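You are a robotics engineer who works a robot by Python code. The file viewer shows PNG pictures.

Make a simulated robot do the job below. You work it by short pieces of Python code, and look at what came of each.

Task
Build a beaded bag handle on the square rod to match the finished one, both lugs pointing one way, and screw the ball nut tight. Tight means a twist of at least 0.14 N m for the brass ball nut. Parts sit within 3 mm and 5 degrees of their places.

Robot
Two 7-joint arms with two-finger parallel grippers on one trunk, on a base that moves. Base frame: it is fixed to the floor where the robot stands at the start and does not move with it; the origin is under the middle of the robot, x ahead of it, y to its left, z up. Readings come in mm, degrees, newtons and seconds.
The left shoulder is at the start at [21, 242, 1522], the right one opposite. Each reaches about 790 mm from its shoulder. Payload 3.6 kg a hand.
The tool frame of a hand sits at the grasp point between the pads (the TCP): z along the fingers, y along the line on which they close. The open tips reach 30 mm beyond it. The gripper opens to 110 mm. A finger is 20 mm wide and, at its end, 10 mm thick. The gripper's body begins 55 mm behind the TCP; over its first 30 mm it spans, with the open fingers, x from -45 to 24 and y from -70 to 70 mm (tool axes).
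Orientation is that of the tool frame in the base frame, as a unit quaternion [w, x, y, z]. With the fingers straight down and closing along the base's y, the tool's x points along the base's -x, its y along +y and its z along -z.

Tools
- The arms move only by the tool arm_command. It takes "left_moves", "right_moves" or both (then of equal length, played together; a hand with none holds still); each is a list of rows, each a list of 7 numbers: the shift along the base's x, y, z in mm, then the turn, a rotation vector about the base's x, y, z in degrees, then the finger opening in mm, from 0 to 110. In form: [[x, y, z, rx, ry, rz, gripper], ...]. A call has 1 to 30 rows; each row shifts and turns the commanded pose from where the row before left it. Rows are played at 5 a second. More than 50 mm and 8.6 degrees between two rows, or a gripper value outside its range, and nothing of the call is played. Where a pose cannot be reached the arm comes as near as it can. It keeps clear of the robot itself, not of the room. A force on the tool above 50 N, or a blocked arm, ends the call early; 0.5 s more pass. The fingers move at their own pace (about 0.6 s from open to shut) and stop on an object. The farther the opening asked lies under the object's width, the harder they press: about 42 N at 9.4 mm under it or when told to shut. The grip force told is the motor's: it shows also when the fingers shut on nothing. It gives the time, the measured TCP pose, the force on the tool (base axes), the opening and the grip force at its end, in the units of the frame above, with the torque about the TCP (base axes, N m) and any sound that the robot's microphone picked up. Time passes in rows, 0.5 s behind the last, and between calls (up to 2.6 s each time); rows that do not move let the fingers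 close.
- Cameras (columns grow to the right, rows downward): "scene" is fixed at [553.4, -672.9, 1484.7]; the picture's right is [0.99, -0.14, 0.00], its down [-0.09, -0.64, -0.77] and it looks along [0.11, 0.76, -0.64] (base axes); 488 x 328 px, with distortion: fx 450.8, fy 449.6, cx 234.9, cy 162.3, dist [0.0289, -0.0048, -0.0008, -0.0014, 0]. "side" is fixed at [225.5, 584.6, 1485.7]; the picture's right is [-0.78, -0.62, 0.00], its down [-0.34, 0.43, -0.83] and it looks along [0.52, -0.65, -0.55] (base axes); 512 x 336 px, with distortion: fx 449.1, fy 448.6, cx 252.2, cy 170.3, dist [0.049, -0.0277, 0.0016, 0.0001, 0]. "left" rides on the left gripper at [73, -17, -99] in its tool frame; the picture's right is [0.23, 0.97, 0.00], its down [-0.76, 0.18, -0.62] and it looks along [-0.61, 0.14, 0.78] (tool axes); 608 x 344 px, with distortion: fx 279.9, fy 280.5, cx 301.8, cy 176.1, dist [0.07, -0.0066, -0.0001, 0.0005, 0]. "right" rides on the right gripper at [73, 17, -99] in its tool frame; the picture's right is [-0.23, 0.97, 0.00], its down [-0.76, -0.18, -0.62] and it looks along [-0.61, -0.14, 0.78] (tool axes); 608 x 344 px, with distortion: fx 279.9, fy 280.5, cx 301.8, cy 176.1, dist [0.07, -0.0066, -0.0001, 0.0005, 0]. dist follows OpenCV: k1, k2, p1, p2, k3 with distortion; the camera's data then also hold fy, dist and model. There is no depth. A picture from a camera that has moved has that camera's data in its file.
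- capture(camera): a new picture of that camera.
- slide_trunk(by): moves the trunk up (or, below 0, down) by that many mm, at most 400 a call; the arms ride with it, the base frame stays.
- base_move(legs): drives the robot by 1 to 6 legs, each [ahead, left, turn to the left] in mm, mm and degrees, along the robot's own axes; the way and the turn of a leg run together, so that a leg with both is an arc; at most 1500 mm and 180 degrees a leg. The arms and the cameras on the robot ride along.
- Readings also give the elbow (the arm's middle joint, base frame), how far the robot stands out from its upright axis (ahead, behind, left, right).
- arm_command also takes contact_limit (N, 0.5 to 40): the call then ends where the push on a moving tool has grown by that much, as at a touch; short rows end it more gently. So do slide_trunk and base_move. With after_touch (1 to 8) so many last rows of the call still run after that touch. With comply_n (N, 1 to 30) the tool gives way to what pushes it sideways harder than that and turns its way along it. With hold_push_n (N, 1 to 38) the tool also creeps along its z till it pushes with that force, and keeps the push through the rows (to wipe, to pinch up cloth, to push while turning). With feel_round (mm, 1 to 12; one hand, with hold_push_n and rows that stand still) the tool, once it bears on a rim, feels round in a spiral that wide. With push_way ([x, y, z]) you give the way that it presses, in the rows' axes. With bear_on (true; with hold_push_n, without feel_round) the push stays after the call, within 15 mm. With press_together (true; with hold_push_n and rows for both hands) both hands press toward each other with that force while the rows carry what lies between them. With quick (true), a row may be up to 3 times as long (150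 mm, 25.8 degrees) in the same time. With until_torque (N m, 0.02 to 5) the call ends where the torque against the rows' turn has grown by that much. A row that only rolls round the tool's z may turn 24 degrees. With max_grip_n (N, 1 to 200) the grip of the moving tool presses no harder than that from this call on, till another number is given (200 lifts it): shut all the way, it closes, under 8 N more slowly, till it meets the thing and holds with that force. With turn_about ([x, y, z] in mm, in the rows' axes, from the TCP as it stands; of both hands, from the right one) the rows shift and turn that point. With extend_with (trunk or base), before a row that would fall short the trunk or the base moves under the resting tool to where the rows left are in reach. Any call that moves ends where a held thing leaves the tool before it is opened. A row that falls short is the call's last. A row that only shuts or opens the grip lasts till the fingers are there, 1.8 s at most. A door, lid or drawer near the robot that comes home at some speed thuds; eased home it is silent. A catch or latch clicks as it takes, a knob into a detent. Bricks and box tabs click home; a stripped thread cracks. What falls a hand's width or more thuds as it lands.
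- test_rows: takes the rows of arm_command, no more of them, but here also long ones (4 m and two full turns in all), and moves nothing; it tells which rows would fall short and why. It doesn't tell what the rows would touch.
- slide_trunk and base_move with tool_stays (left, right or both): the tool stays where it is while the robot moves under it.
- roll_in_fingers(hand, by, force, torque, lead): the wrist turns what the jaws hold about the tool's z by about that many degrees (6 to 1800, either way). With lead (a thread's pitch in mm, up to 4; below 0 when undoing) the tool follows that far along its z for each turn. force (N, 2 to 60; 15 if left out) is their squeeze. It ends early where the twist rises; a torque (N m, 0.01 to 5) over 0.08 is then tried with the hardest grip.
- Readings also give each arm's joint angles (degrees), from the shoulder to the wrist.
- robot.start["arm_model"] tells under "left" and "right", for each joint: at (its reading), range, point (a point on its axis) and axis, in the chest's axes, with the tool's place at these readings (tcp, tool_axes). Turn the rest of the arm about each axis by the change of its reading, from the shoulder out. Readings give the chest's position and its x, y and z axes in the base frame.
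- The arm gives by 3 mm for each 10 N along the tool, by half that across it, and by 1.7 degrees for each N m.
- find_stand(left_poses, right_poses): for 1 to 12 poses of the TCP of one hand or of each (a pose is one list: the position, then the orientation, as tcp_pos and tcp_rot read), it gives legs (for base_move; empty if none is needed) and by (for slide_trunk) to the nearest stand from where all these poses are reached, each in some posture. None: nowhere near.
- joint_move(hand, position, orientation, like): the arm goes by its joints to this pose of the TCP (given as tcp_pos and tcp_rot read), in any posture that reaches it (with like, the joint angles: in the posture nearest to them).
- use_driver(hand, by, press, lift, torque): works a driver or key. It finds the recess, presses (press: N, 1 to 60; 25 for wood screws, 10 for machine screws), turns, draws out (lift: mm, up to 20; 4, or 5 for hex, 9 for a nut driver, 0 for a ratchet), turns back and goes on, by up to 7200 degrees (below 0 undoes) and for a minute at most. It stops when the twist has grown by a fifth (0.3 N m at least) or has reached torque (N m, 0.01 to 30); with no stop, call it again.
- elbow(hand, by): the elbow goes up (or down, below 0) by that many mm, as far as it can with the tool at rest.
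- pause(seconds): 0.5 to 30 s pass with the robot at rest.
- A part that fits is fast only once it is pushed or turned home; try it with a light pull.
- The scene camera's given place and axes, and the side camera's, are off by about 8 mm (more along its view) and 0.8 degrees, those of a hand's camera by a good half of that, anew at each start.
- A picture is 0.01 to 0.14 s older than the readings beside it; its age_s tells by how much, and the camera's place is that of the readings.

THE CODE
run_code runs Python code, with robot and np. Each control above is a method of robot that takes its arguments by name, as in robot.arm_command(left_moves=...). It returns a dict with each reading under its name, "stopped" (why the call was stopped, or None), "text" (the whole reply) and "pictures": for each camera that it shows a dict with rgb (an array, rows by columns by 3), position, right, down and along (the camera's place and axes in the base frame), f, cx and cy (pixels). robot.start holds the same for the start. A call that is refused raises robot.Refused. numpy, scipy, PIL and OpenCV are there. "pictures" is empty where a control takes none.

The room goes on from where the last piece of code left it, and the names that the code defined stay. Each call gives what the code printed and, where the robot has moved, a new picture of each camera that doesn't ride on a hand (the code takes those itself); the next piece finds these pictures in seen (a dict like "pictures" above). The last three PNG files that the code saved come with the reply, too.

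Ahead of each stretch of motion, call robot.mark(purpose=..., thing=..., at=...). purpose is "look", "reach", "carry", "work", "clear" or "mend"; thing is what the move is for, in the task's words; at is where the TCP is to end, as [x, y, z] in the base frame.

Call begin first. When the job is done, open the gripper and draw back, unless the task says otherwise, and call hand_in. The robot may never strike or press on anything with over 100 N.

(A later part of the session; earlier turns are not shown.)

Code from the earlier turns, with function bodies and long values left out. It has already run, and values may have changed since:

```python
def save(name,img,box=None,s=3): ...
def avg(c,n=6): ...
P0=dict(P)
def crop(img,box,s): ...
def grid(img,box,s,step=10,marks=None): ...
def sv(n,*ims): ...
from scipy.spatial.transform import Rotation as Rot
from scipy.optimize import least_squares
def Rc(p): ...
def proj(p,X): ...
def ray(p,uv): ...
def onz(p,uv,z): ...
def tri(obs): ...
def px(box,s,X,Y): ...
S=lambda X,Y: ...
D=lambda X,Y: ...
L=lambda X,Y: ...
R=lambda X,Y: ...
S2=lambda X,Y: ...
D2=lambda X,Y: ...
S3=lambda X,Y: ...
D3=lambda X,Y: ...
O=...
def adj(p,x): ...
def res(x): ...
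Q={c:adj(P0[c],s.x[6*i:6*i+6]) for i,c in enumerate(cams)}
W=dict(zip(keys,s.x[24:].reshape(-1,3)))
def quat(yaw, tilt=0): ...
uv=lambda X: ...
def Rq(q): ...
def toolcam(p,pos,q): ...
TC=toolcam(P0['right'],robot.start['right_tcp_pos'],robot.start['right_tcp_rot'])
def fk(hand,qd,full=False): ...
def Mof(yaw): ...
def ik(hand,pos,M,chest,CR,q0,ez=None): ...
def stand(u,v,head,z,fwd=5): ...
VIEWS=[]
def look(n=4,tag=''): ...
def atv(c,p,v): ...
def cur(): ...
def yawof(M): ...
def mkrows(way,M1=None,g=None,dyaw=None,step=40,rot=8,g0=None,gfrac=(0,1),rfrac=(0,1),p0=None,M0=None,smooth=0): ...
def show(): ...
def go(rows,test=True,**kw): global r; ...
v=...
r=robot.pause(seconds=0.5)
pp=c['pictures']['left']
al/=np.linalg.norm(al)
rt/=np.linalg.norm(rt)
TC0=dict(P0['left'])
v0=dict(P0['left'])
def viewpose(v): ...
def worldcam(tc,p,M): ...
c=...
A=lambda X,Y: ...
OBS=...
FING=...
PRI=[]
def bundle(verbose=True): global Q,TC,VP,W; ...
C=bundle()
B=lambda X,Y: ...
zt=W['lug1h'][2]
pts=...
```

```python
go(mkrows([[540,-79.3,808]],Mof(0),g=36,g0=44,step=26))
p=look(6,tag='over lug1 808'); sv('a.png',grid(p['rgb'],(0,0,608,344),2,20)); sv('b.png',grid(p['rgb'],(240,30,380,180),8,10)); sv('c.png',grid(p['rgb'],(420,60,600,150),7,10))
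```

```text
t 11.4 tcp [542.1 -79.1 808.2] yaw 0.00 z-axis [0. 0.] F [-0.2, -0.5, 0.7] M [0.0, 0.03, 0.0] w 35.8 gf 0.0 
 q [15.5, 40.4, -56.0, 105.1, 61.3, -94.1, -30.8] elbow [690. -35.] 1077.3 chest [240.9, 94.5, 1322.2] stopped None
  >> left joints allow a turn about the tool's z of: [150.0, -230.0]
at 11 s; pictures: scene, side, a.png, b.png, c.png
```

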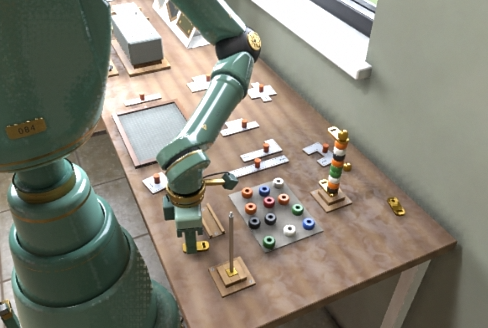

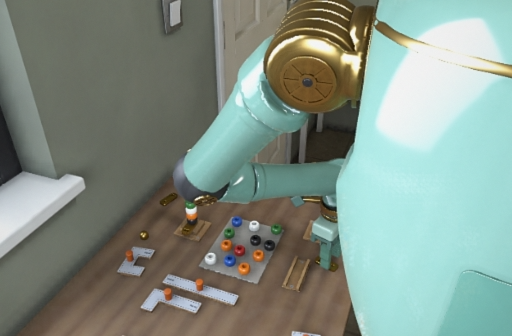

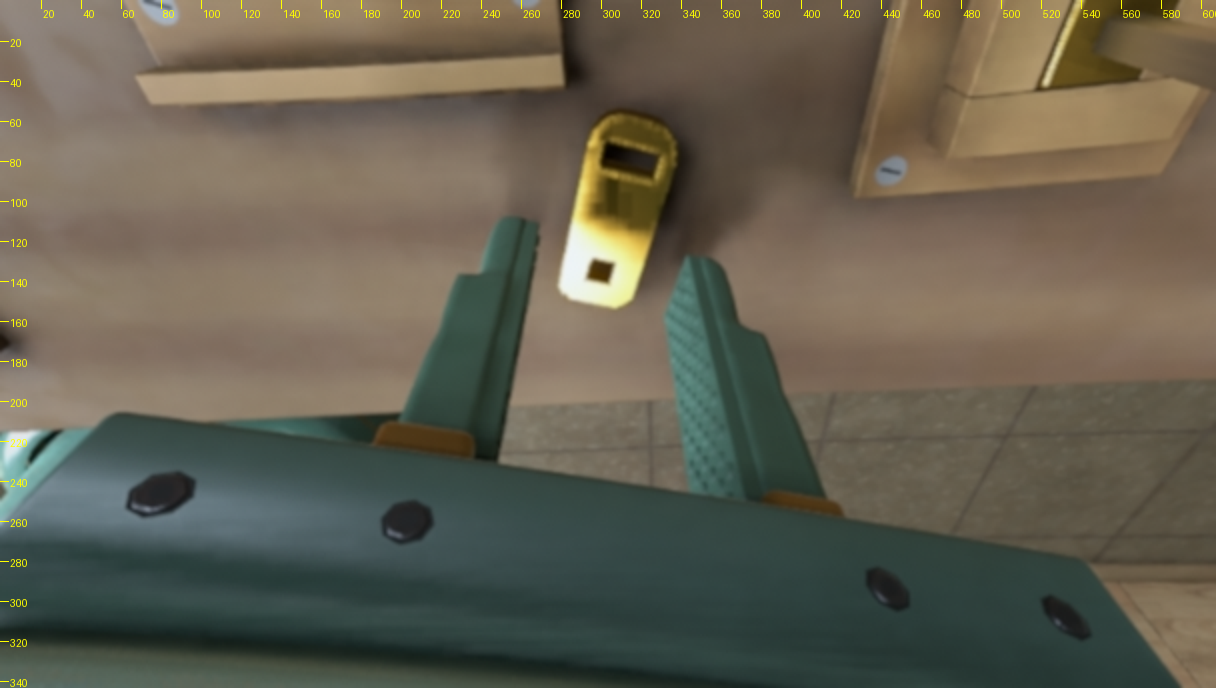

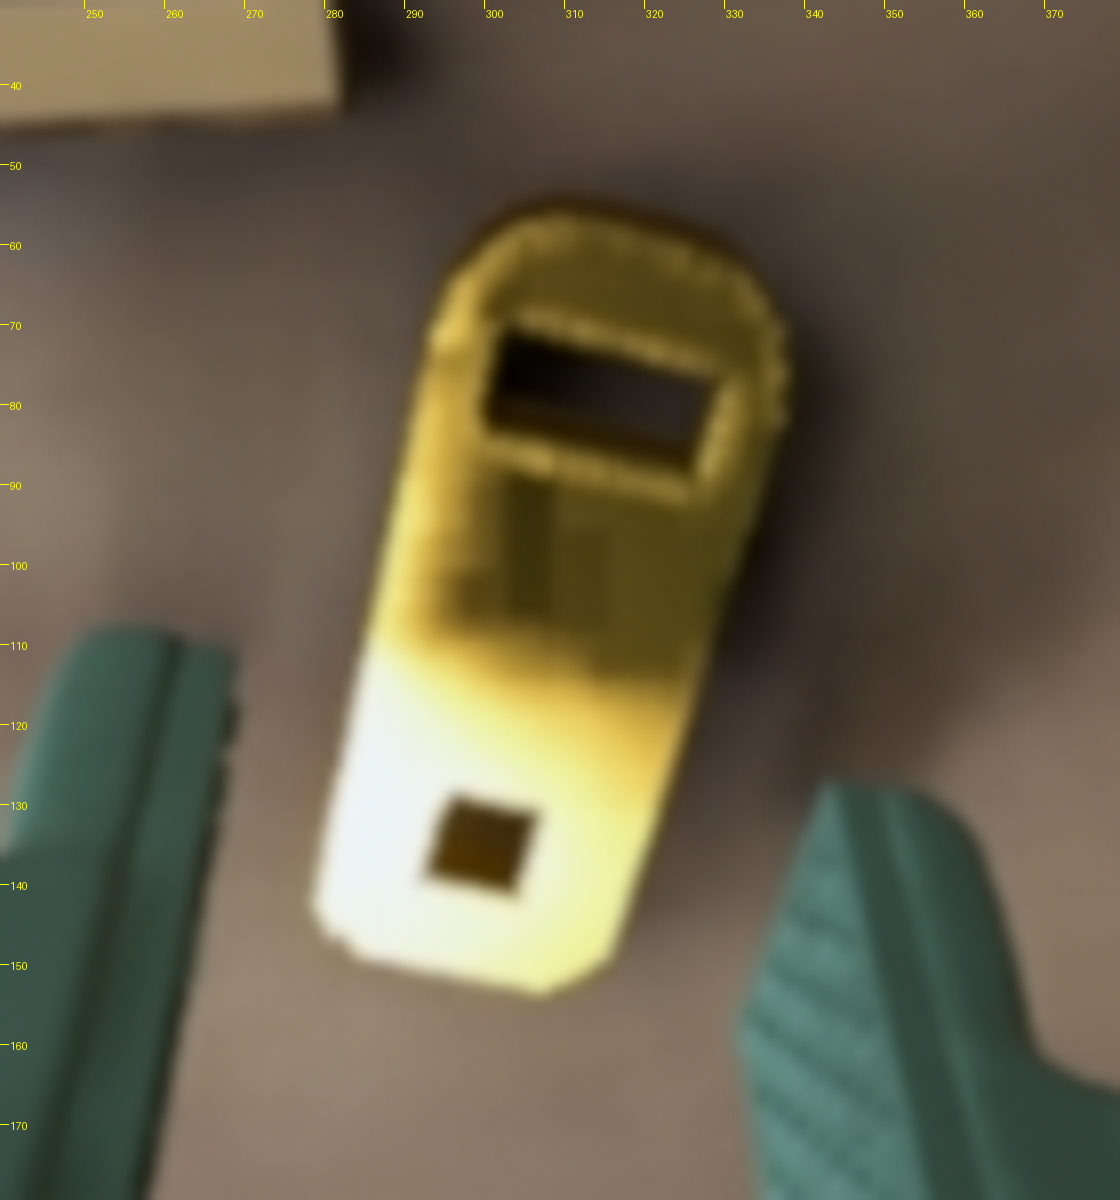

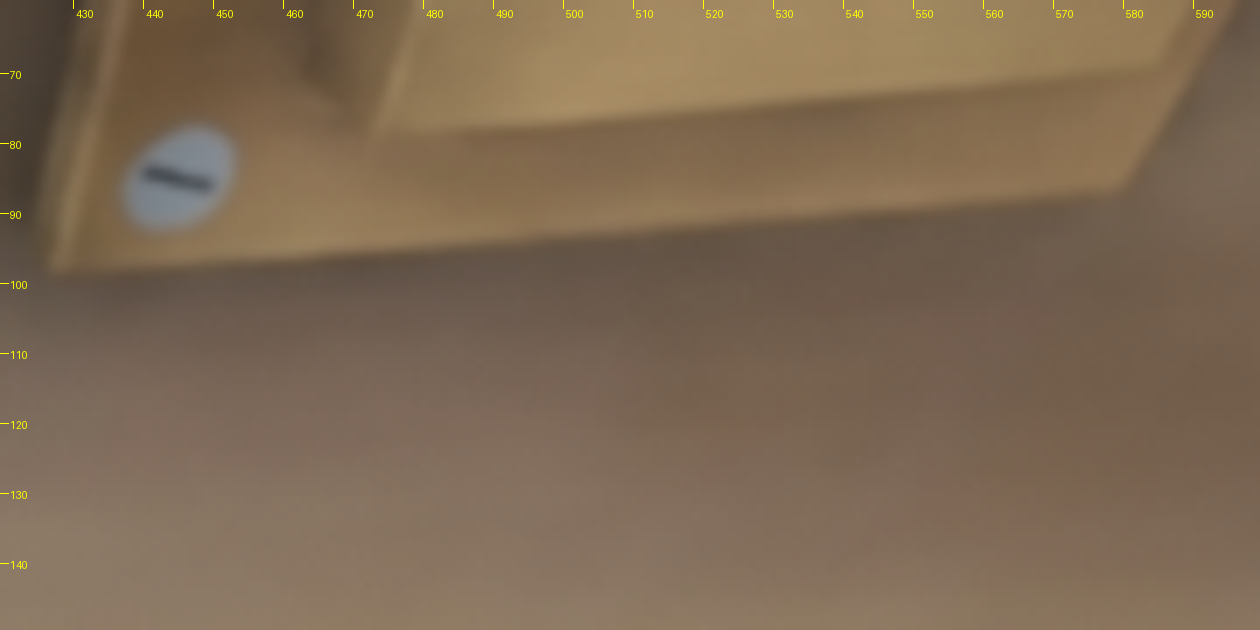

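```python
B=lambda X,Y:px((240,30),8,X,Y)
OBS+=[(5,'lug1h',B(482,846),.25),(5,'lug1s',B(605,401),.4),(5,'scr1',px((420,60),7,179,178),.3),(5,'pl1',px((420,60),7,56,273),.6),(5,'pl2',px((420,60),7,1127,190),.6)]
FING+=[(35.8,-1,1,B(236,650)),(35.8,1,1,B(826,776)),(35.8,1,-1,B(733,1020))]
C=bundle()
for k in ['scr1','scr2','scr3','pl1','pl2','tip','lug1h','lug1s','matA','k1']: print(k,W[k].round(1))
p_,M_=VP[5]; print('tcp',p_,'hole in tool',(W['lug1h']-p_)@M_,(W['lug1s']-p_)@M_)
zt=W['lug1h'][2]
pts=onz(C[5],[B(453,791),B(542,811),B(520,901),B(422,879),B(428,350),B(311,900),B(783,420),B(615,955)],zt); print(((pts-p_)@M_).round(2))
```

```text
mount [ 0.09 -0.27  2.72 -0.01 -0.41 -0.08] fing [-0.32  0.8  -0.02] rms 0.56
[[ 0.07  0.15 -0.09  0.02  0.03  0.05]
 [ 0.04 -0.39  0.06 -0.05 -0.    0.01]
 [ 0.39  0.4   0.4  -0.   -0.02  0.01]
 [ 0.31 -0.09  0.12 -0.02 -0.07 -0.01]
 [-2.03 -0.05 -0.67  0.01  0.02 -0.02]]
  big 4 scr2 [-0.2 -1. ]
scr1 [ 577.  -142.2  766.5]
scr2 [ 647.1 -179.1  767. ]
scr3 [570.8  23.  764.5]
pl1 [ 568.5 -137.6  765.5]
pl2 [ 588.9 -203.6  766.4]
tip [ 611.8 -160.1  941.4]
lug1h [533.7 -79.3 766.4]
lug1s [565.6 -79.6 766.5]
matA [632.9  62.1 763.2]
k1 [676.6 -39.7 780.5]
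tcp [540.17018369 -79.23394392 807.25470529] hole in tool [-6.44372401  0.13894368 40.8309534 ] [25.51563472  0.36771704 40.77672904]
[[ -2.74  -2.88  40.83]
 [ -2.84   3.49  40.82]
 [-10.29   3.72  40.83]
 [-10.13  -3.5   40.84]
 [ 26.06 -10.8   40.81]
 [-13.67 -10.87  40.85]
 [ 26.91  11.34  40.79]
 [-13.17  11.54  40.83]]
at 11 s; pictures: none, as the robot has not moved
```

```python
rows=[[0,0,-5,0,0,0,34]]*2+[[0,0,-1,0,0,0,34]]*10
go(rows,contact_limit=3)
p=look(6,tag='touch lug1'); sv('b.png',grid(p['rgb'],(240,40,380,190),8,10))
```

```text
t 14.4 tcp [541.1 -78.3 789.1] yaw -0.11 z-axis [-0.002  0.   ] F [0.1, 0.9, 1.2] M [0.0, -0.02, 0.02] w 33.8 gf 0.0 
 q [15.1, 39.3, -56.6, 101.6, 59.0, -90.7, -33.1] elbow [683. -34.] 1076.2 chest [240.8, 94.6, 1322.2] stopped stopped in row 12 (left hand): the force on the tool changed by as much as was asked; the commanded pose now lies on the row's line, as far along as the tool got
  >> left joints allow a turn about the tool's z of: [150.0, -220.0]
  >> stopped in row 12 (left hand): the force on the tool changed by as much as was asked; the commanded pose now lies on the row's line, as far along as the tool got
at 14 s; pictures: scene, side, b.png
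```

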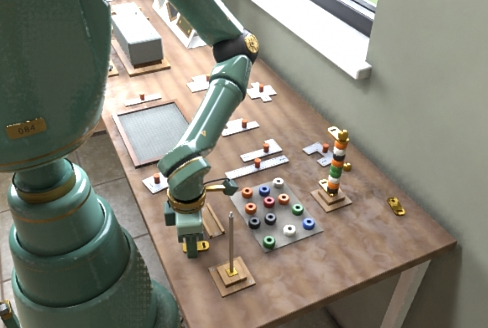

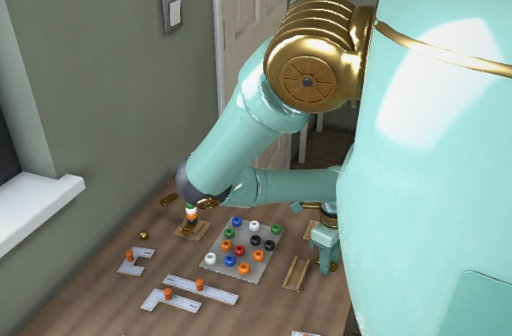

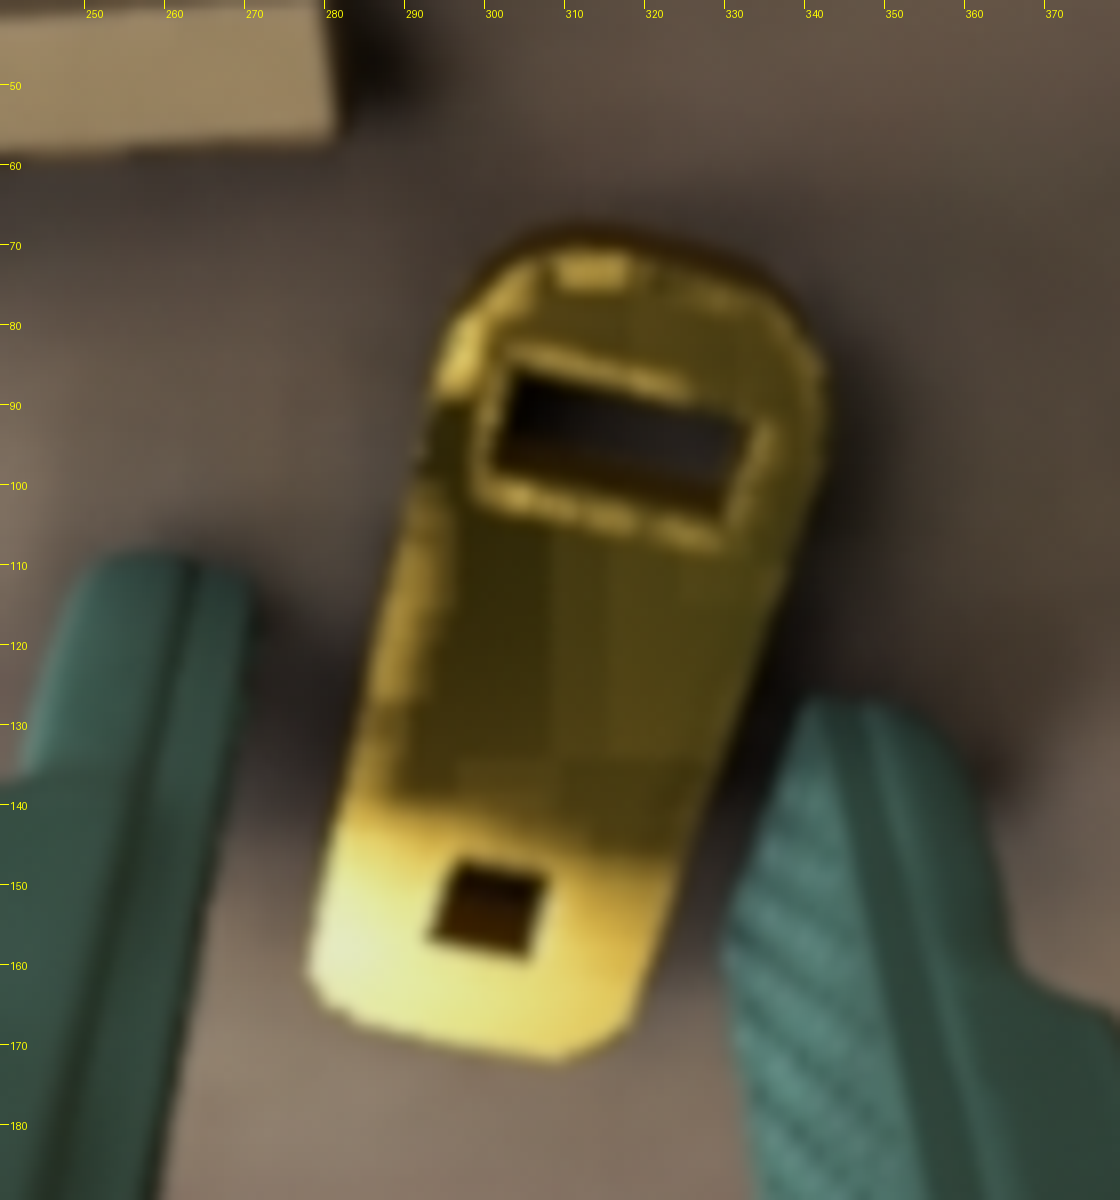

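```python
B=lambda X,Y:px((240,40),8,X,Y)
OBS+=[(6,'lug1h',B(490,910),.25),(6,'lug1s',B(621,447),.4)]
go([[0,0,.8,0,0,0,30],[0,0,0,0,0,0,10]],test=False)
CMD=np.array([540,-79.3,790.2]); CM=Mof(0)
assert 18<r['left_grip_width']<24
p=look(4,tag='lug1 gripped')
YR=107.2; ex=np.array([np.cos(np.radians(YR)),np.sin(np.radians(YR)),0]); ey=np.array([np.sin(np.radians(YR)),-np.cos(np.radians(YR)),0])
TIP=np.array([611.9,-160.4,941.4])
tgt=TIP+42*ex+[0,0,45]
robot.mark(purpose='carry',thing='first lug',at=[610,-154,890])
rows=mkrows([CMD+[0,0,60],[555,-90,990],tgt],Mof(YR),g=10,p0=CMD,M0=CM,rfrac=(.08,.95),smooth=2)
if go(rows): CMD=tgt; CM=Mof(YR)
print(CMD)
p=look(6,tag='lug1 before rod'); sv('a.png',grid(p['rgb'],(0,0,608,344),2,20)); sv('b.png',grid(p['rgb'],(230,60,370,220),8,10))
```

```text
t 14.9 tcp [541.3 -78.8 789.1] yaw -0.11 z-axis [ 0. -0.] F [-0.1, -0.7, 1.0] M [-0.01, -0.01, 0.02] w 21.0 gf 42.0 
 q [15.2, 39.2, -56.5, 101.6, 59.0, -90.7, -33.1] elbow [684. -37.] 1072.0 chest [240.9, 94.4, 1322.2] stopped None
  >> left joints allow a turn about the tool's z of: [150.0, -220.0]
t 16.8 tcp [543.8 -80.6 883. ] yaw 36.36 z-axis [-0.0025  0.0013] F [0.0, 0.4, -0.3] M [-0.01, 0.02, 0.01] w 8.8 gf 0.0 
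 q [15.6, 43.6, -48.9, 118.8, 73.5, -111.1, 15.0] elbow [705. -35.] 1092.4 chest [241.0, 94.5, 1322.2] stopped stopped in row 8 (left hand): the held thing left the tool; the commanded pose is now the measured one
  >> left joints allow a turn about the tool's z of: [190.0, -190.0]
  >> stopped in row 8 (left hand): the held thing left the tool; the commanded pose is now the measured one
[ 599.4802619  -120.27830879  986.4       ]
at 17 s; pictures: scene, side, a.png, b.png
```

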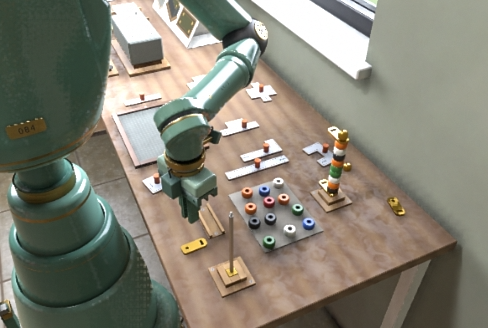

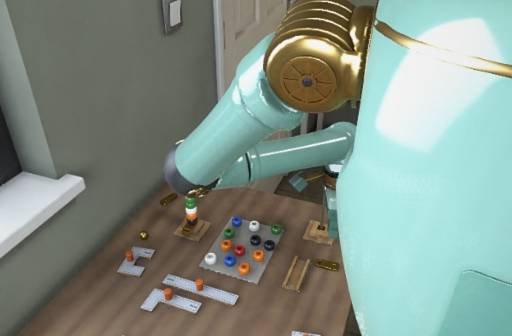

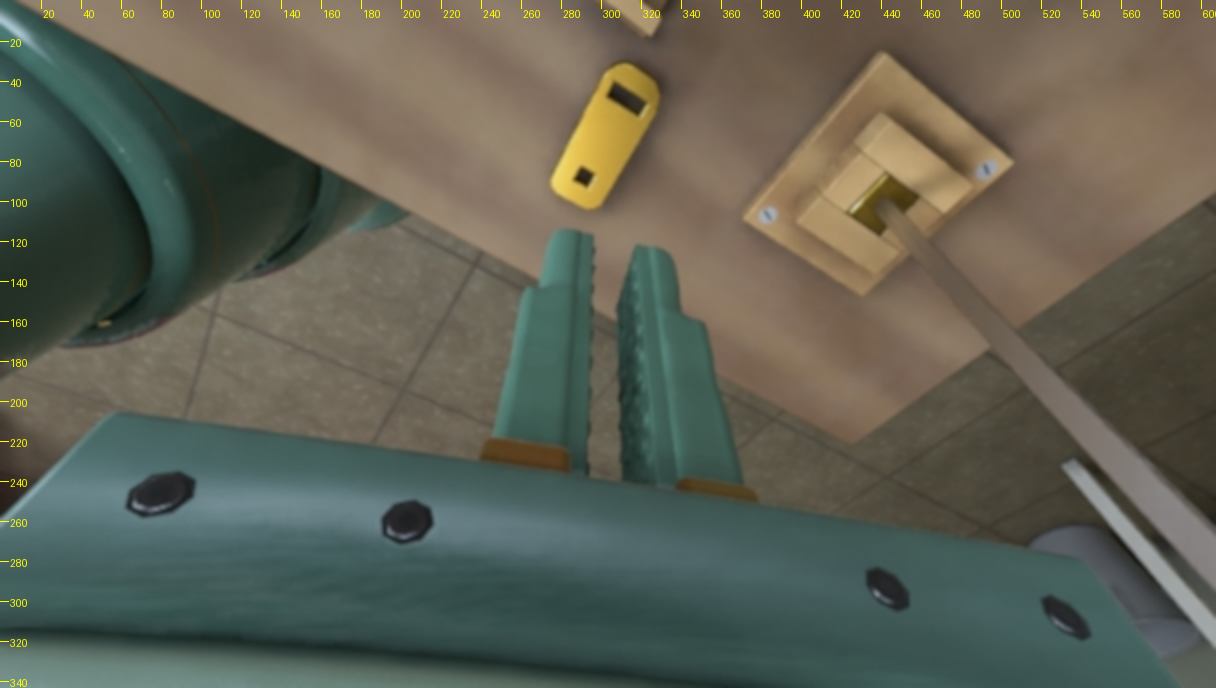

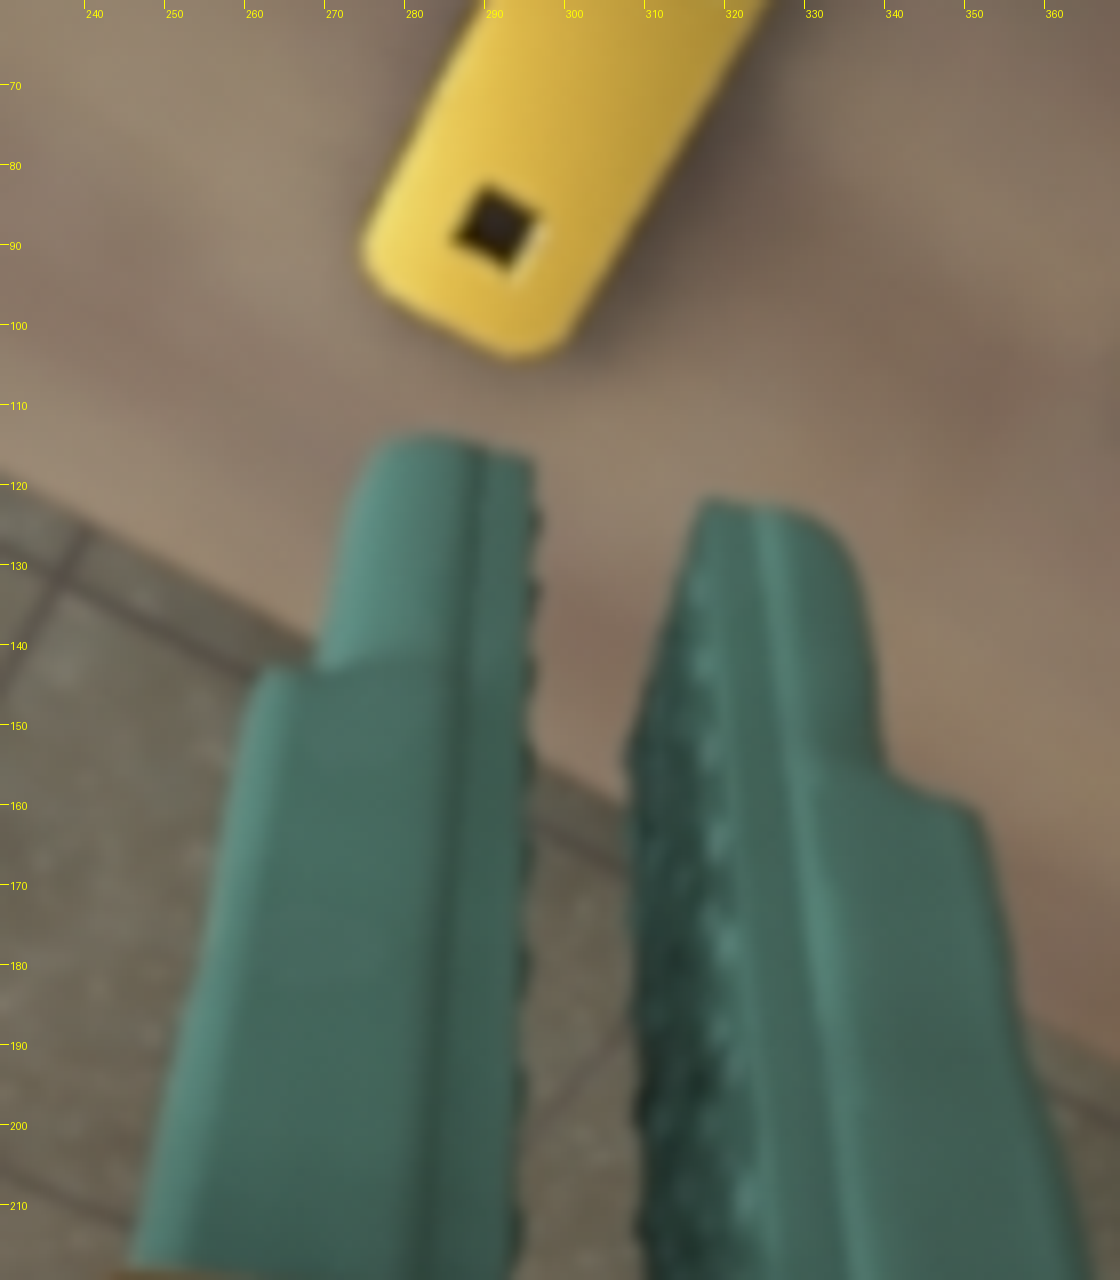

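```python
print(r['text'])
sv('a.png',grid(VIEWS[6]['rgb'],(250,60,370,185),7,10),grid(VIEWS[7]['rgb'],(250,60,370,185),7,10))
sv('b.png',grid(VIEWS[8]['rgb'],(260,10,520,160),6,10))
C=bundle()
for k in ['scr1','pl1','pl2','tip','lug1h','lug1s']: print(k,W[k].round(1))
p_,M_=VP[6]; print('tcp',p_,'hole in tool',(W['lug1h']-p_)@M_,(W['lug1s']-p_)@M_)
```

```text
clock: 16.8
left_tcp_pos: [543.8, -80.6, 883.0]
left_tcp_rot: [-0.001, 0.95, 0.312, -0.001]
left_force: [0.0, 0.4, -0.3]
left_moment: [-0.01, 0.02, 0.01]
left_grip_width: 8.8
left_gripper_force: 0.0
left_joint angles: [15.6, 43.6, -48.9, 118.8, 73.5, -111.1, 15.0]
left_elbow: [684.7, 173.0, 1092.4]
right_tcp_pos: [212.0, -297.2, 858.9]
right_tcp_rot: [0.001, 0.562, 0.827, 0.0]
right_force: [0.3, 0.6, -0.2]
right_moment: [0.01, -0.03, 0.01]
right_grip_width: 109.9
right_gripper_force: 0.0
right_joint angles: [66.4, 36.1, -106.9, 98.5, -139.9, 74.3, -127.9]
right_elbow: [-39.3, -288.6, 1192.2]
left joints allow a turn about the tool's z of: [190.0, -190.0]
trunk travel left (down, up): [-436.0, 327.0]
robot x, y, heading: [233.7, 110.2, -68.4]
stands out: [433.0, 324.0, 516.0, 475.0]
chest position: [241.0, 94.5, 1322.2]
chest axes: [[0.3667, -0.9288, -0.0538], [0.9301, 0.3673, -0.0001], [0.0199, -0.05, 0.9985]]
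stopped in row 8 (left hand): the held thing left the tool; the commanded pose is now the measured one
mount [-0.03 -0.26  2.78 -0.01 -0.38 -0.08] fing [-0.33  0.78 -0.02] rms 0.55
[[ 0.1   0.07 -0.12  0.    0.03  0.05]
 [ 0.13 -0.35  0.05 -0.04 -0.02  0.01]
 [ 0.71  0.52  0.22  0.   -0.03  0.02]
 [ 0.29  0.    0.1  -0.   -0.07 -0.01]
 [-1.66  0.06 -1.03  0.02  0.01 -0.02]
 [-0.31 -0.24  0.35 -0.    0.   -0.01]]
  big 4 scr2 [-0.2 -1. ]
scr1 [ 577.2 -142.3  765.7]
pl1 [ 568.7 -137.7  764.7]
pl2 [ 589.1 -203.8  765.7]
tip [ 612.  -160.2  940.9]
lug1h [533.8 -79.3 765.5]
lug1s [565.8 -79.5 765.6]
tcp [540.87880128 -78.52831948 789.45691701] hole in tool [-7.06557822  0.80658061 23.94786591] [24.96048196  0.93406345 23.78670522]
at 17 s; pictures: a.png, b.png
```

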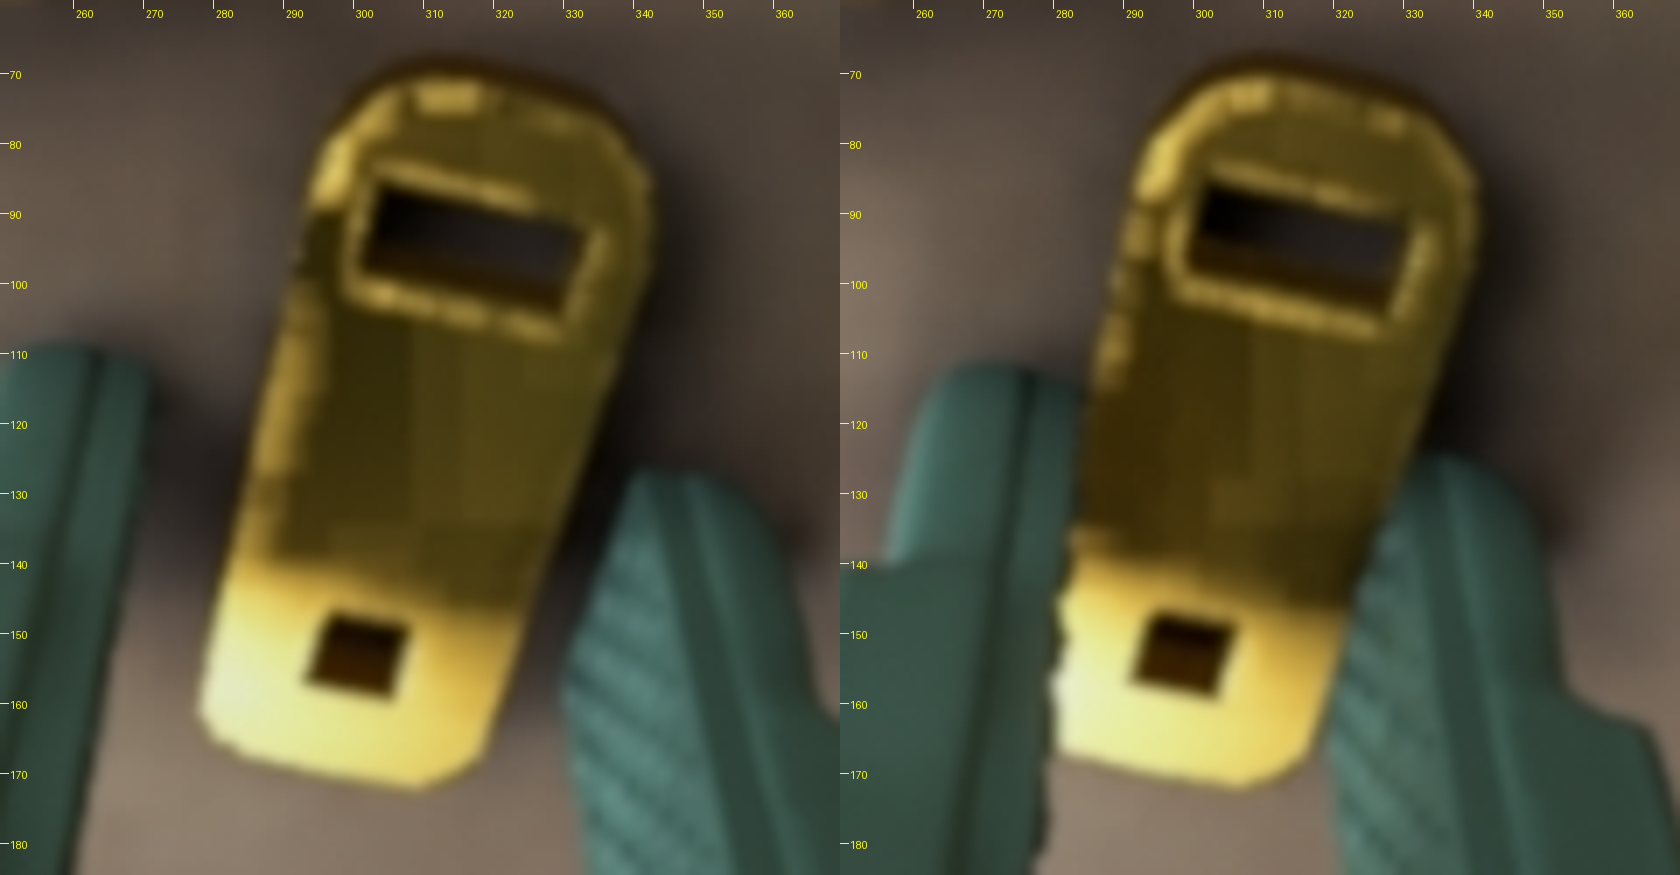

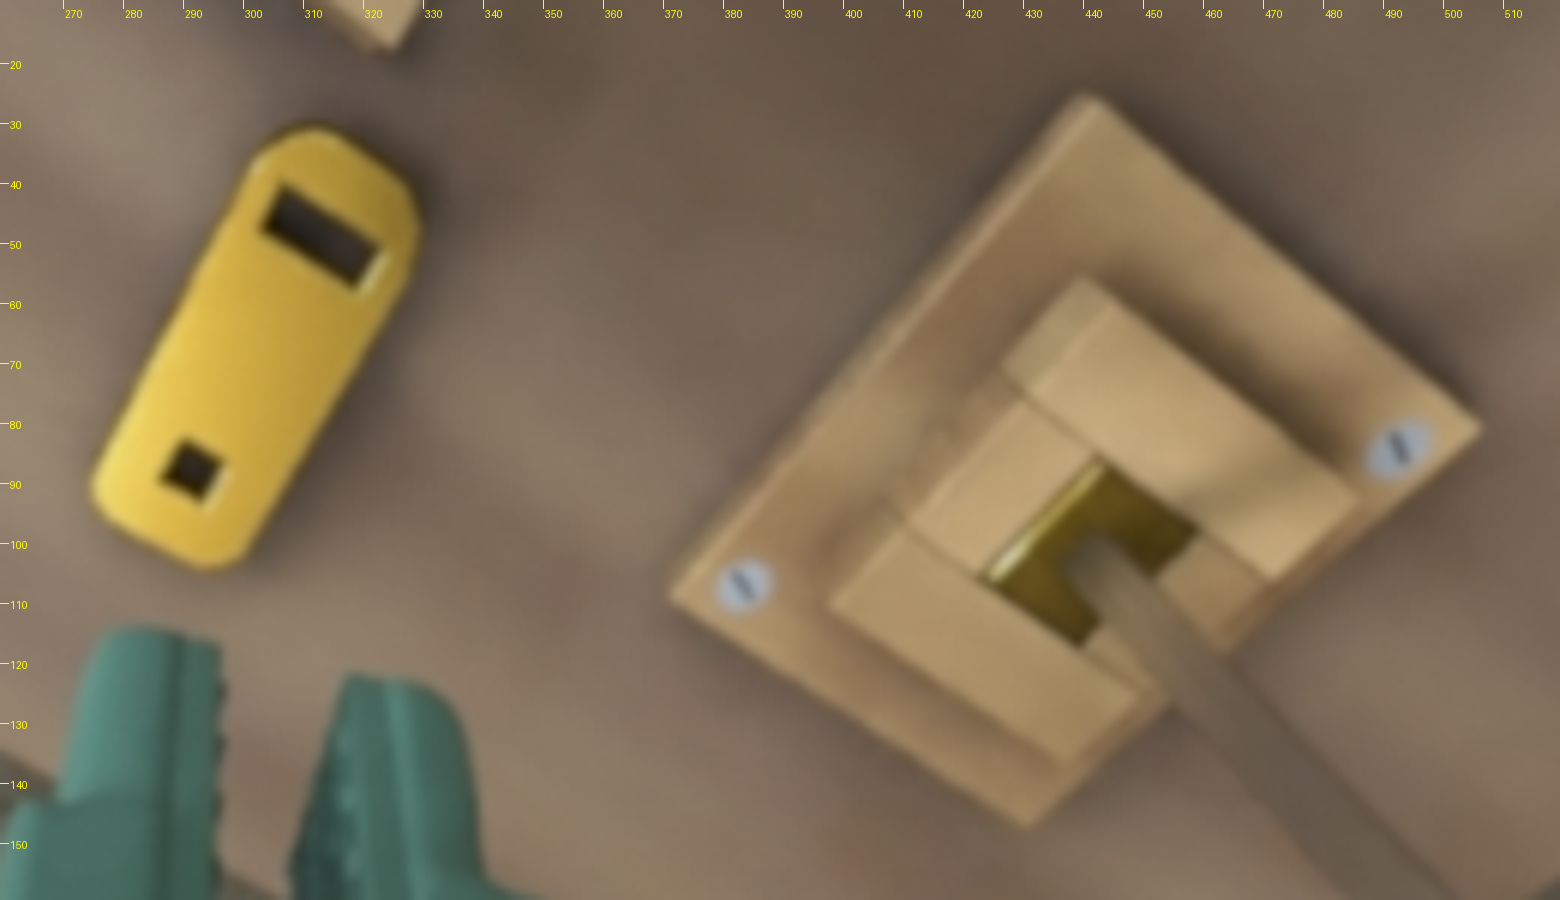

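```python
B=lambda X,Y:px((260,10),6,X,Y)
OBS+=[(8,'scr1',B(743,586),.25),(8,'scr2',B(1399,450),.3),(8,'pl1',B(667,597),.6),(8,'pl2',B(1029,831),.6)]
B2=lambda X,Y:px((230,60),8,X,Y)
FING+=[(8.8,-1,1,B2(534,457)),(8.8,1,1,B2(704,495))]
PRI+=[('scr1',2,765.7,.7),('scr2',2,765.7,.7)]
C=bundle()
for k in ['scr1','scr2','pl1','pl2','tip','lug1h','lug1s','matA','k1']: print(k,W[k].round(1))
zt=W['lug1h'][2]
h=onz(C[8],B(193,470),zt); s_=onz(C[8],B(322,237),zt); print(h,s_,np.linalg.norm(h-s_),np.degrees(np.arctan2(*(s_-h)[1::-1])))
print('collar',onz(C[8],[B(1100,455),B(1200,531),B(1083,650),B(977,582)],779).round(1))
# the fingertip against the lug in the gripped picture
for w in [21]:
    print(proj(TC,[[9.7,w/2+.8,30],[-9.7,w/2+.8,30],[9.7,-w/2-.8,30]]))
for z in (24,26,28): print(z,onz(TC,[px((250,60),7,X-840,Y) for X,Y in [(1423,455),(1345,640),(1312,745),(1110,300),(1085,420)]],z).round(1).tolist())
```

```text
mount [ 0.14 -0.33  2.57 -0.01 -0.39 -0.1 ] fing [-0.32  0.89  0.03] rms 0.55
[[ 0.06 -0.04 -0.17 -0.01  0.04  0.04]
 [ 0.05 -0.34  0.06 -0.04 -0.01  0.01]
 [ 0.6   0.56  0.21  0.   -0.03  0.02]
 [ 0.26  0.03  0.05  0.   -0.06 -0.01]
 [-1.78  0.08 -1.13  0.01  0.02 -0.02]
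 [-0.36 -0.2   0.35 -0.    0.01 -0.01]
 [ 0.25 -0.01  0.03  0.   -0.01  0.01]]
  big 4 scr2 [-0.2 -1.2]
scr1 [ 577.2 -142.3  765.6]
scr2 [ 647.2 -179.4  766. ]
pl1 [ 568.6 -137.7  764.5]
pl2 [ 589.2 -203.9  765.6]
tip [ 612.  -160.3  940.9]
lug1h [533.7 -79.3 765.4]
lug1s [565.8 -79.5 765.5]
matA [633.1  62.3 762.3]
k1 [676.9 -39.6 779.7]
[531.37413419 -82.01845411 765.43625967] [561.62186534 -71.17255068 765.43625967] 32.13345392582086 19.72626774674001
collar [[ 618.1 -147.7  779. ]
 [ 623.3 -164.8  779. ]
 [ 606.3 -171.   779. ]
 [ 600.4 -153.4  779. ]]
[[328.62565717 123.54689936]
 [318.34144084 154.6501858 ]
 [284.49345743 114.03251878]]
24 [[12.7, 12.0, 24.0], [-3.1, 11.0, 24.0], [-13.0, 11.1, 24.0], [18.7, -11.1, 24.0], [10.0, -11.0, 24.0]]
26 [[11.7, 12.5, 26.0], [-4.4, 11.5, 26.0], [-14.4, 11.6, 26.0], [17.8, -11.0, 26.0], [8.9, -10.9, 26.0]]
28 [[10.7, 13.0, 28.0], [-5.7, 11.9, 28.0], [-15.9, 12.1, 28.0], [16.9, -10.9, 28.0], [7.9, -10.8, 28.0]]
at 17 s; pictures: none, as the robot has not moved
```

```python
yl=19.7; d=np.array([np.cos(np.radians(yl)),np.sin(np.radians(yl)),0])
g=h+13*d; g[2]=795
robot.mark(purpose='mend',thing='first lug',at=[g[0],g[1],790])
go(mkrows([g],Mof(yl),g=34,g0=20,step=24,gfrac=(0,.5),rfrac=(0,.75)))
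p=look(4,tag='lug1 regrip above')
go([[0,0,-1,0,0,0,34]]*9,contact_limit=3,test=False)
p=look(4,tag='lug1 regrip touch')
sv('a.png',grid(VIEWS[-2]['rgb'],(250,60,370,200),6,10),grid(VIEWS[-1]['rgb'],(250,60,370,200),6,10))
```

```text
t 18.1 tcp [542.8 -77.9 794.3] yaw 19.23 z-axis [-0.0023  0.0016] F [-0.1, 0.0, 0.9] M [0.0, -0.01, 0.0] w 34.5 gf 0.1 
 q [13.7, 39.1, -54.0, 102.6, 59.5, -92.6, -14.3] elbow [685. -32.] 1072.2 chest [240.9, 94.5, 1322.2] stopped None
  >> left joints allow a turn about the tool's z of: [170.0, -210.0]
t 20.1 tcp [543.8 -77.8 789.8] yaw 19.34 z-axis [-0.0023  0.0016] F [0.5, 0.3, 1.5] M [-0.04, -0.03, -0.01] w 34.2 gf 0.1 
 q [13.6, 38.7, -54.2, 101.6, 58.9, -91.7, -14.9] elbow [682. -29.] 1070.3 chest [240.8, 94.6, 1322.2] stopped stopped in row 7 (left hand): the force on the tool changed by as much as was asked; the commanded pose now lies on the row's line, as far along as the tool got
  >> left joints allow a turn about the tool's z of: [170.0, -210.0]
  >> stopped in row 7 (left hand): the force on the tool changed by as much as was asked; the commanded pose now lies on the row's line, as far along as the tool got
at 20 s; pictures: scene, side, a.png
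```

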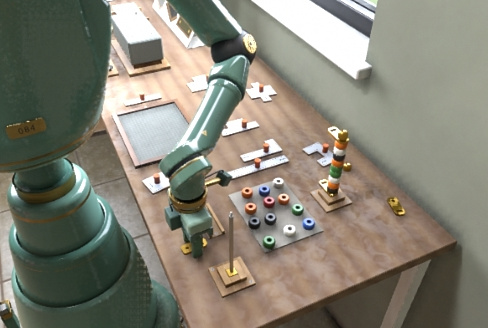

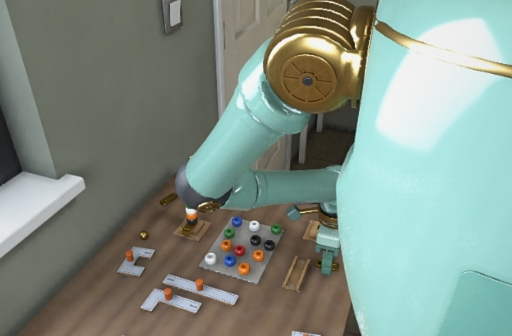

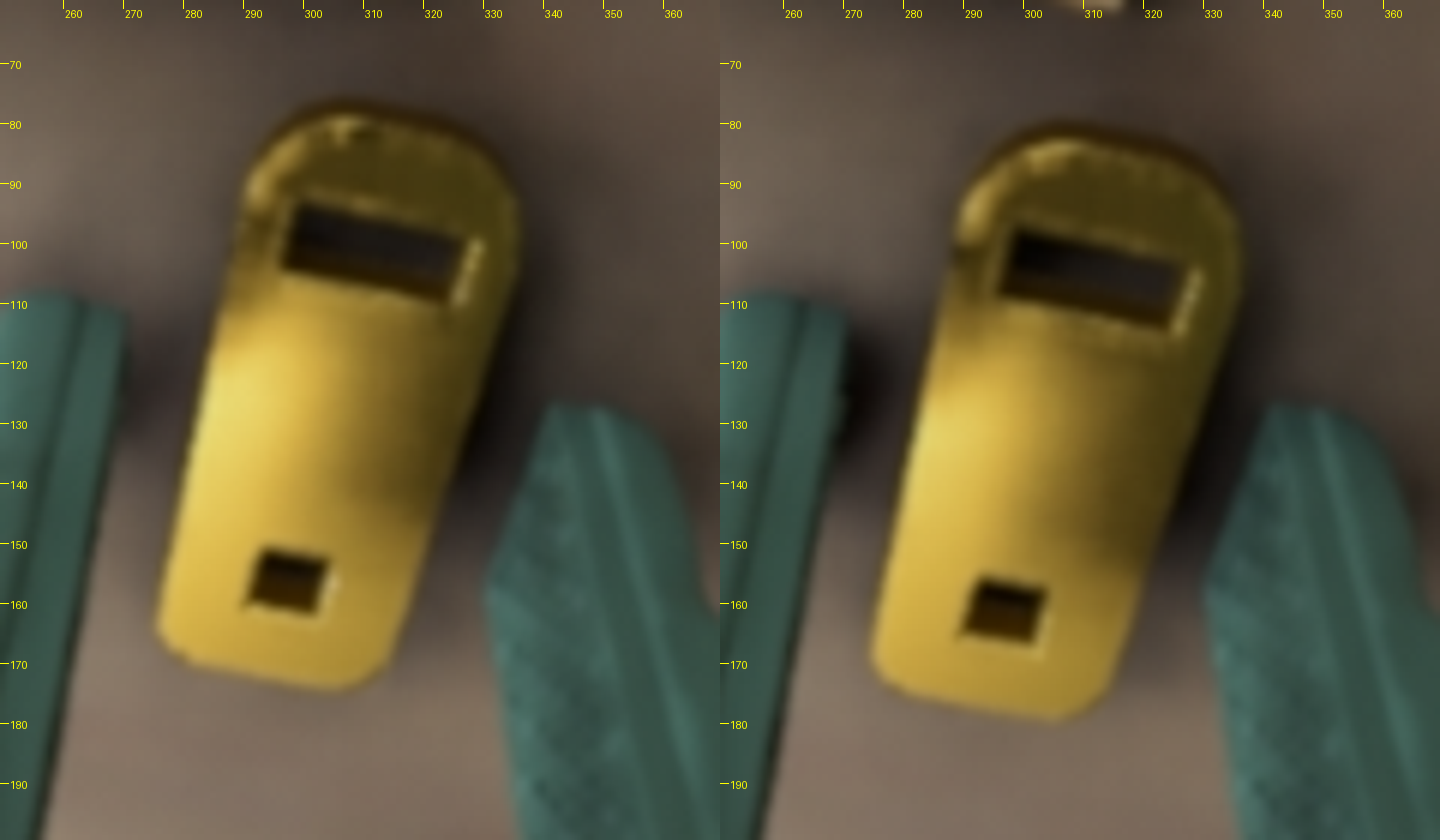

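```python
go([[0,0,0,0,0,0,0]],test=False)
a=look(3,tag='regripped')
go([[0,0,4,0,0,0,0],[0,0,8,0,0,0,0]],test=False)
b=look(3,tag='lifted 12')
r=robot.pause(seconds=1.0); show()
c=look(3,tag='lifted 12 +1s')
sv('a.png',*[grid(x['rgb'],(260,65,350,195),6,10) for x in (a,b,c)])
```

```text
t 20.6 tcp [542.8 -78.3 789.9] yaw 19.34 z-axis [-0.002  -0.0003] F [-1.0, -0.6, 0.8] M [-0.04, -0.01, -0.01] w 21.1 gf 41.9 
 q [13.5, 38.7, -54.2, 101.7, 58.7, -91.6, -14.7] elbow [682. -29.] 1070.3 chest [240.9, 94.4, 1322.2] stopped None
  >> left joints allow a turn about the tool's z of: [170.0, -210.0]
t 21.5 tcp [542.5 -77.2 803.3] yaw 19.34 z-axis [-0.0023  0.0016] F [-0.6, 0.5, -0.3] M [-0.01, -0.02, -0.01] w 21.1 gf 41.8 
 q [13.8, 39.7, -53.8, 104.3, 60.5, -94.1, -13.0] elbow [686. -33.] 1078.4 chest [240.9, 94.4, 1322.2] stopped None
  >> left joints allow a turn about the tool's z of: [170.0, -220.0]
t 22.5 tcp [542.6 -77.3 802.9] yaw 19.34 z-axis [-0.0023  0.0016] F [0.6, -0.2, 0.2] M [0.02, -0.01, -0.01] w 21.1 gf 42.1 
 q [13.8, 39.7, -53.8, 104.2, 60.4, -94.0, -13.1] elbow [686. -33.] 1078.4 chest [240.9, 94.4, 1322.2] stopped None
at 22 s; pictures: scene, side, a.png
```

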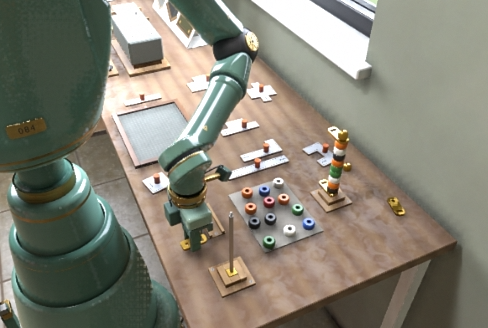

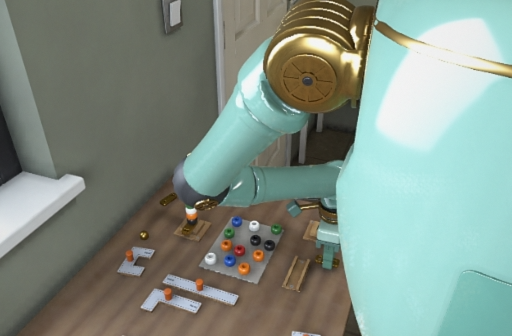

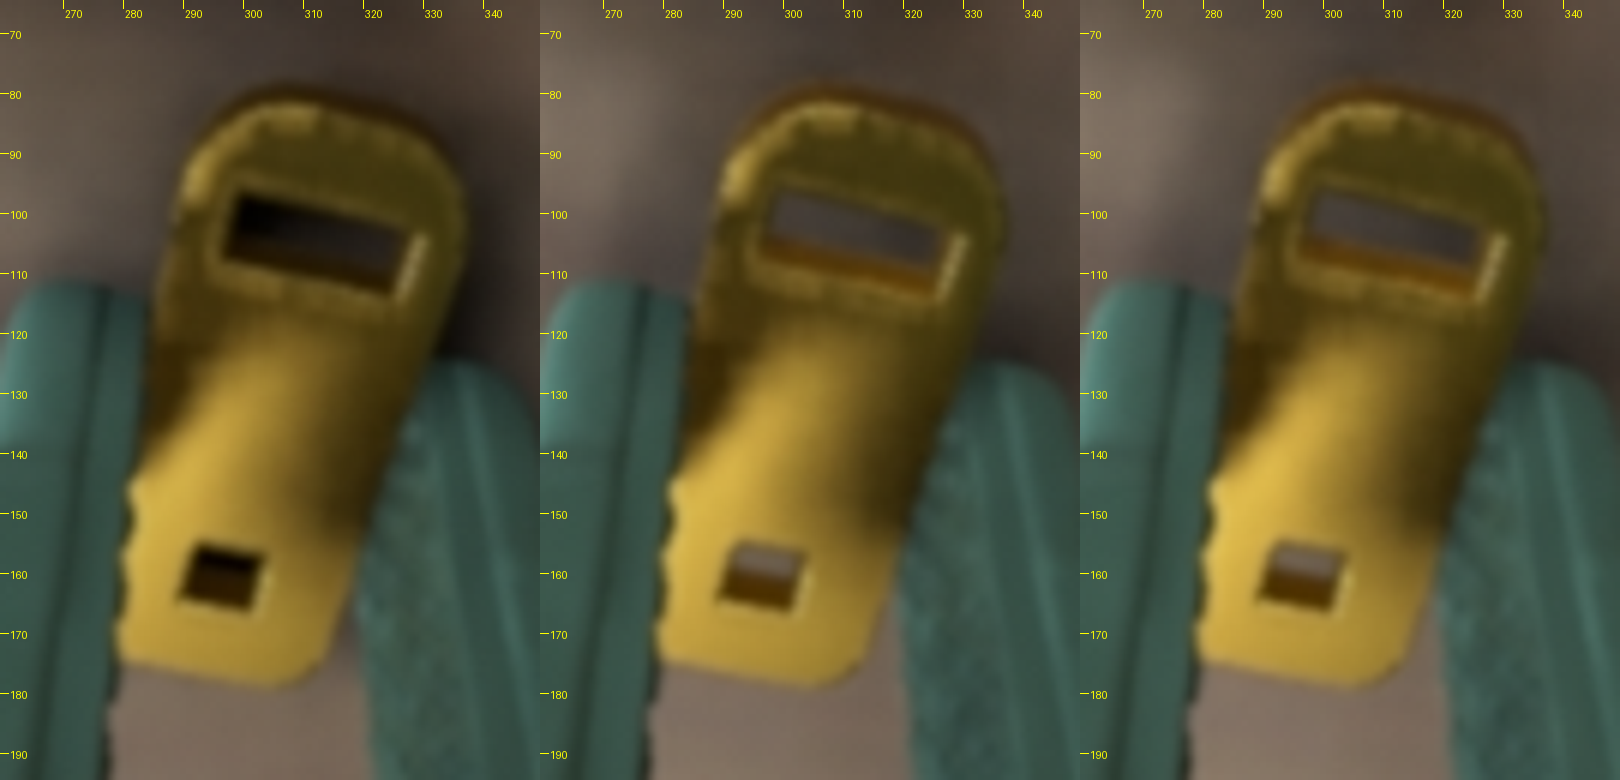

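```python
def Myaw(y): return Mof(y)
CMD=np.array([543,-77.7,802.5]); CM=Mof(19.4)
TIP=np.array([612.1,-160.5,940.9])
tgt=TIP+48*ex+[0,0,43]
robot.mark(purpose='carry',thing='first lug',at=[608,-149,890])
rows=mkrows([CMD+[0,0,60],[556,-88,985],tgt],Mof(YR),g=0,p0=CMD,M0=CM,rfrac=(0,.95),smooth=2,rot=7)
if go(rows) and not r['stopped']: CMD=tgt; CM=Mof(YR)
print(CMD)
p=look(6,tag='lug1 before rod'); print(len(VIEWS)-1); sv('a.png',grid(p['rgb'],(0,0,608,344),2,20)); sv('b.png',grid(p['rgb'],(230,60,370,220),8,10))
```

```text
t 25.8 tcp [ 599.3 -114.4  984.6] yaw 107.41 z-axis [0.0012 0.0016] F [-1.3, 0.2, -0.9] M [-0.04, 0.0, 0.01] w 21.1 gf 42.2 
 q [27.8, 49.1, -41.1, 122.7, 99.5, -127.6, 93.2] elbow [733. -73.] 1131.8 chest [240.5, 94.4, 1322.9] stopped None
  >> left joints allow a turn about the tool's z of: [270.0, -80.0]
[ 597.9060136  -114.64663862  983.9       ]
14
at 26 s; pictures: scene, side, a.png, b.png
```

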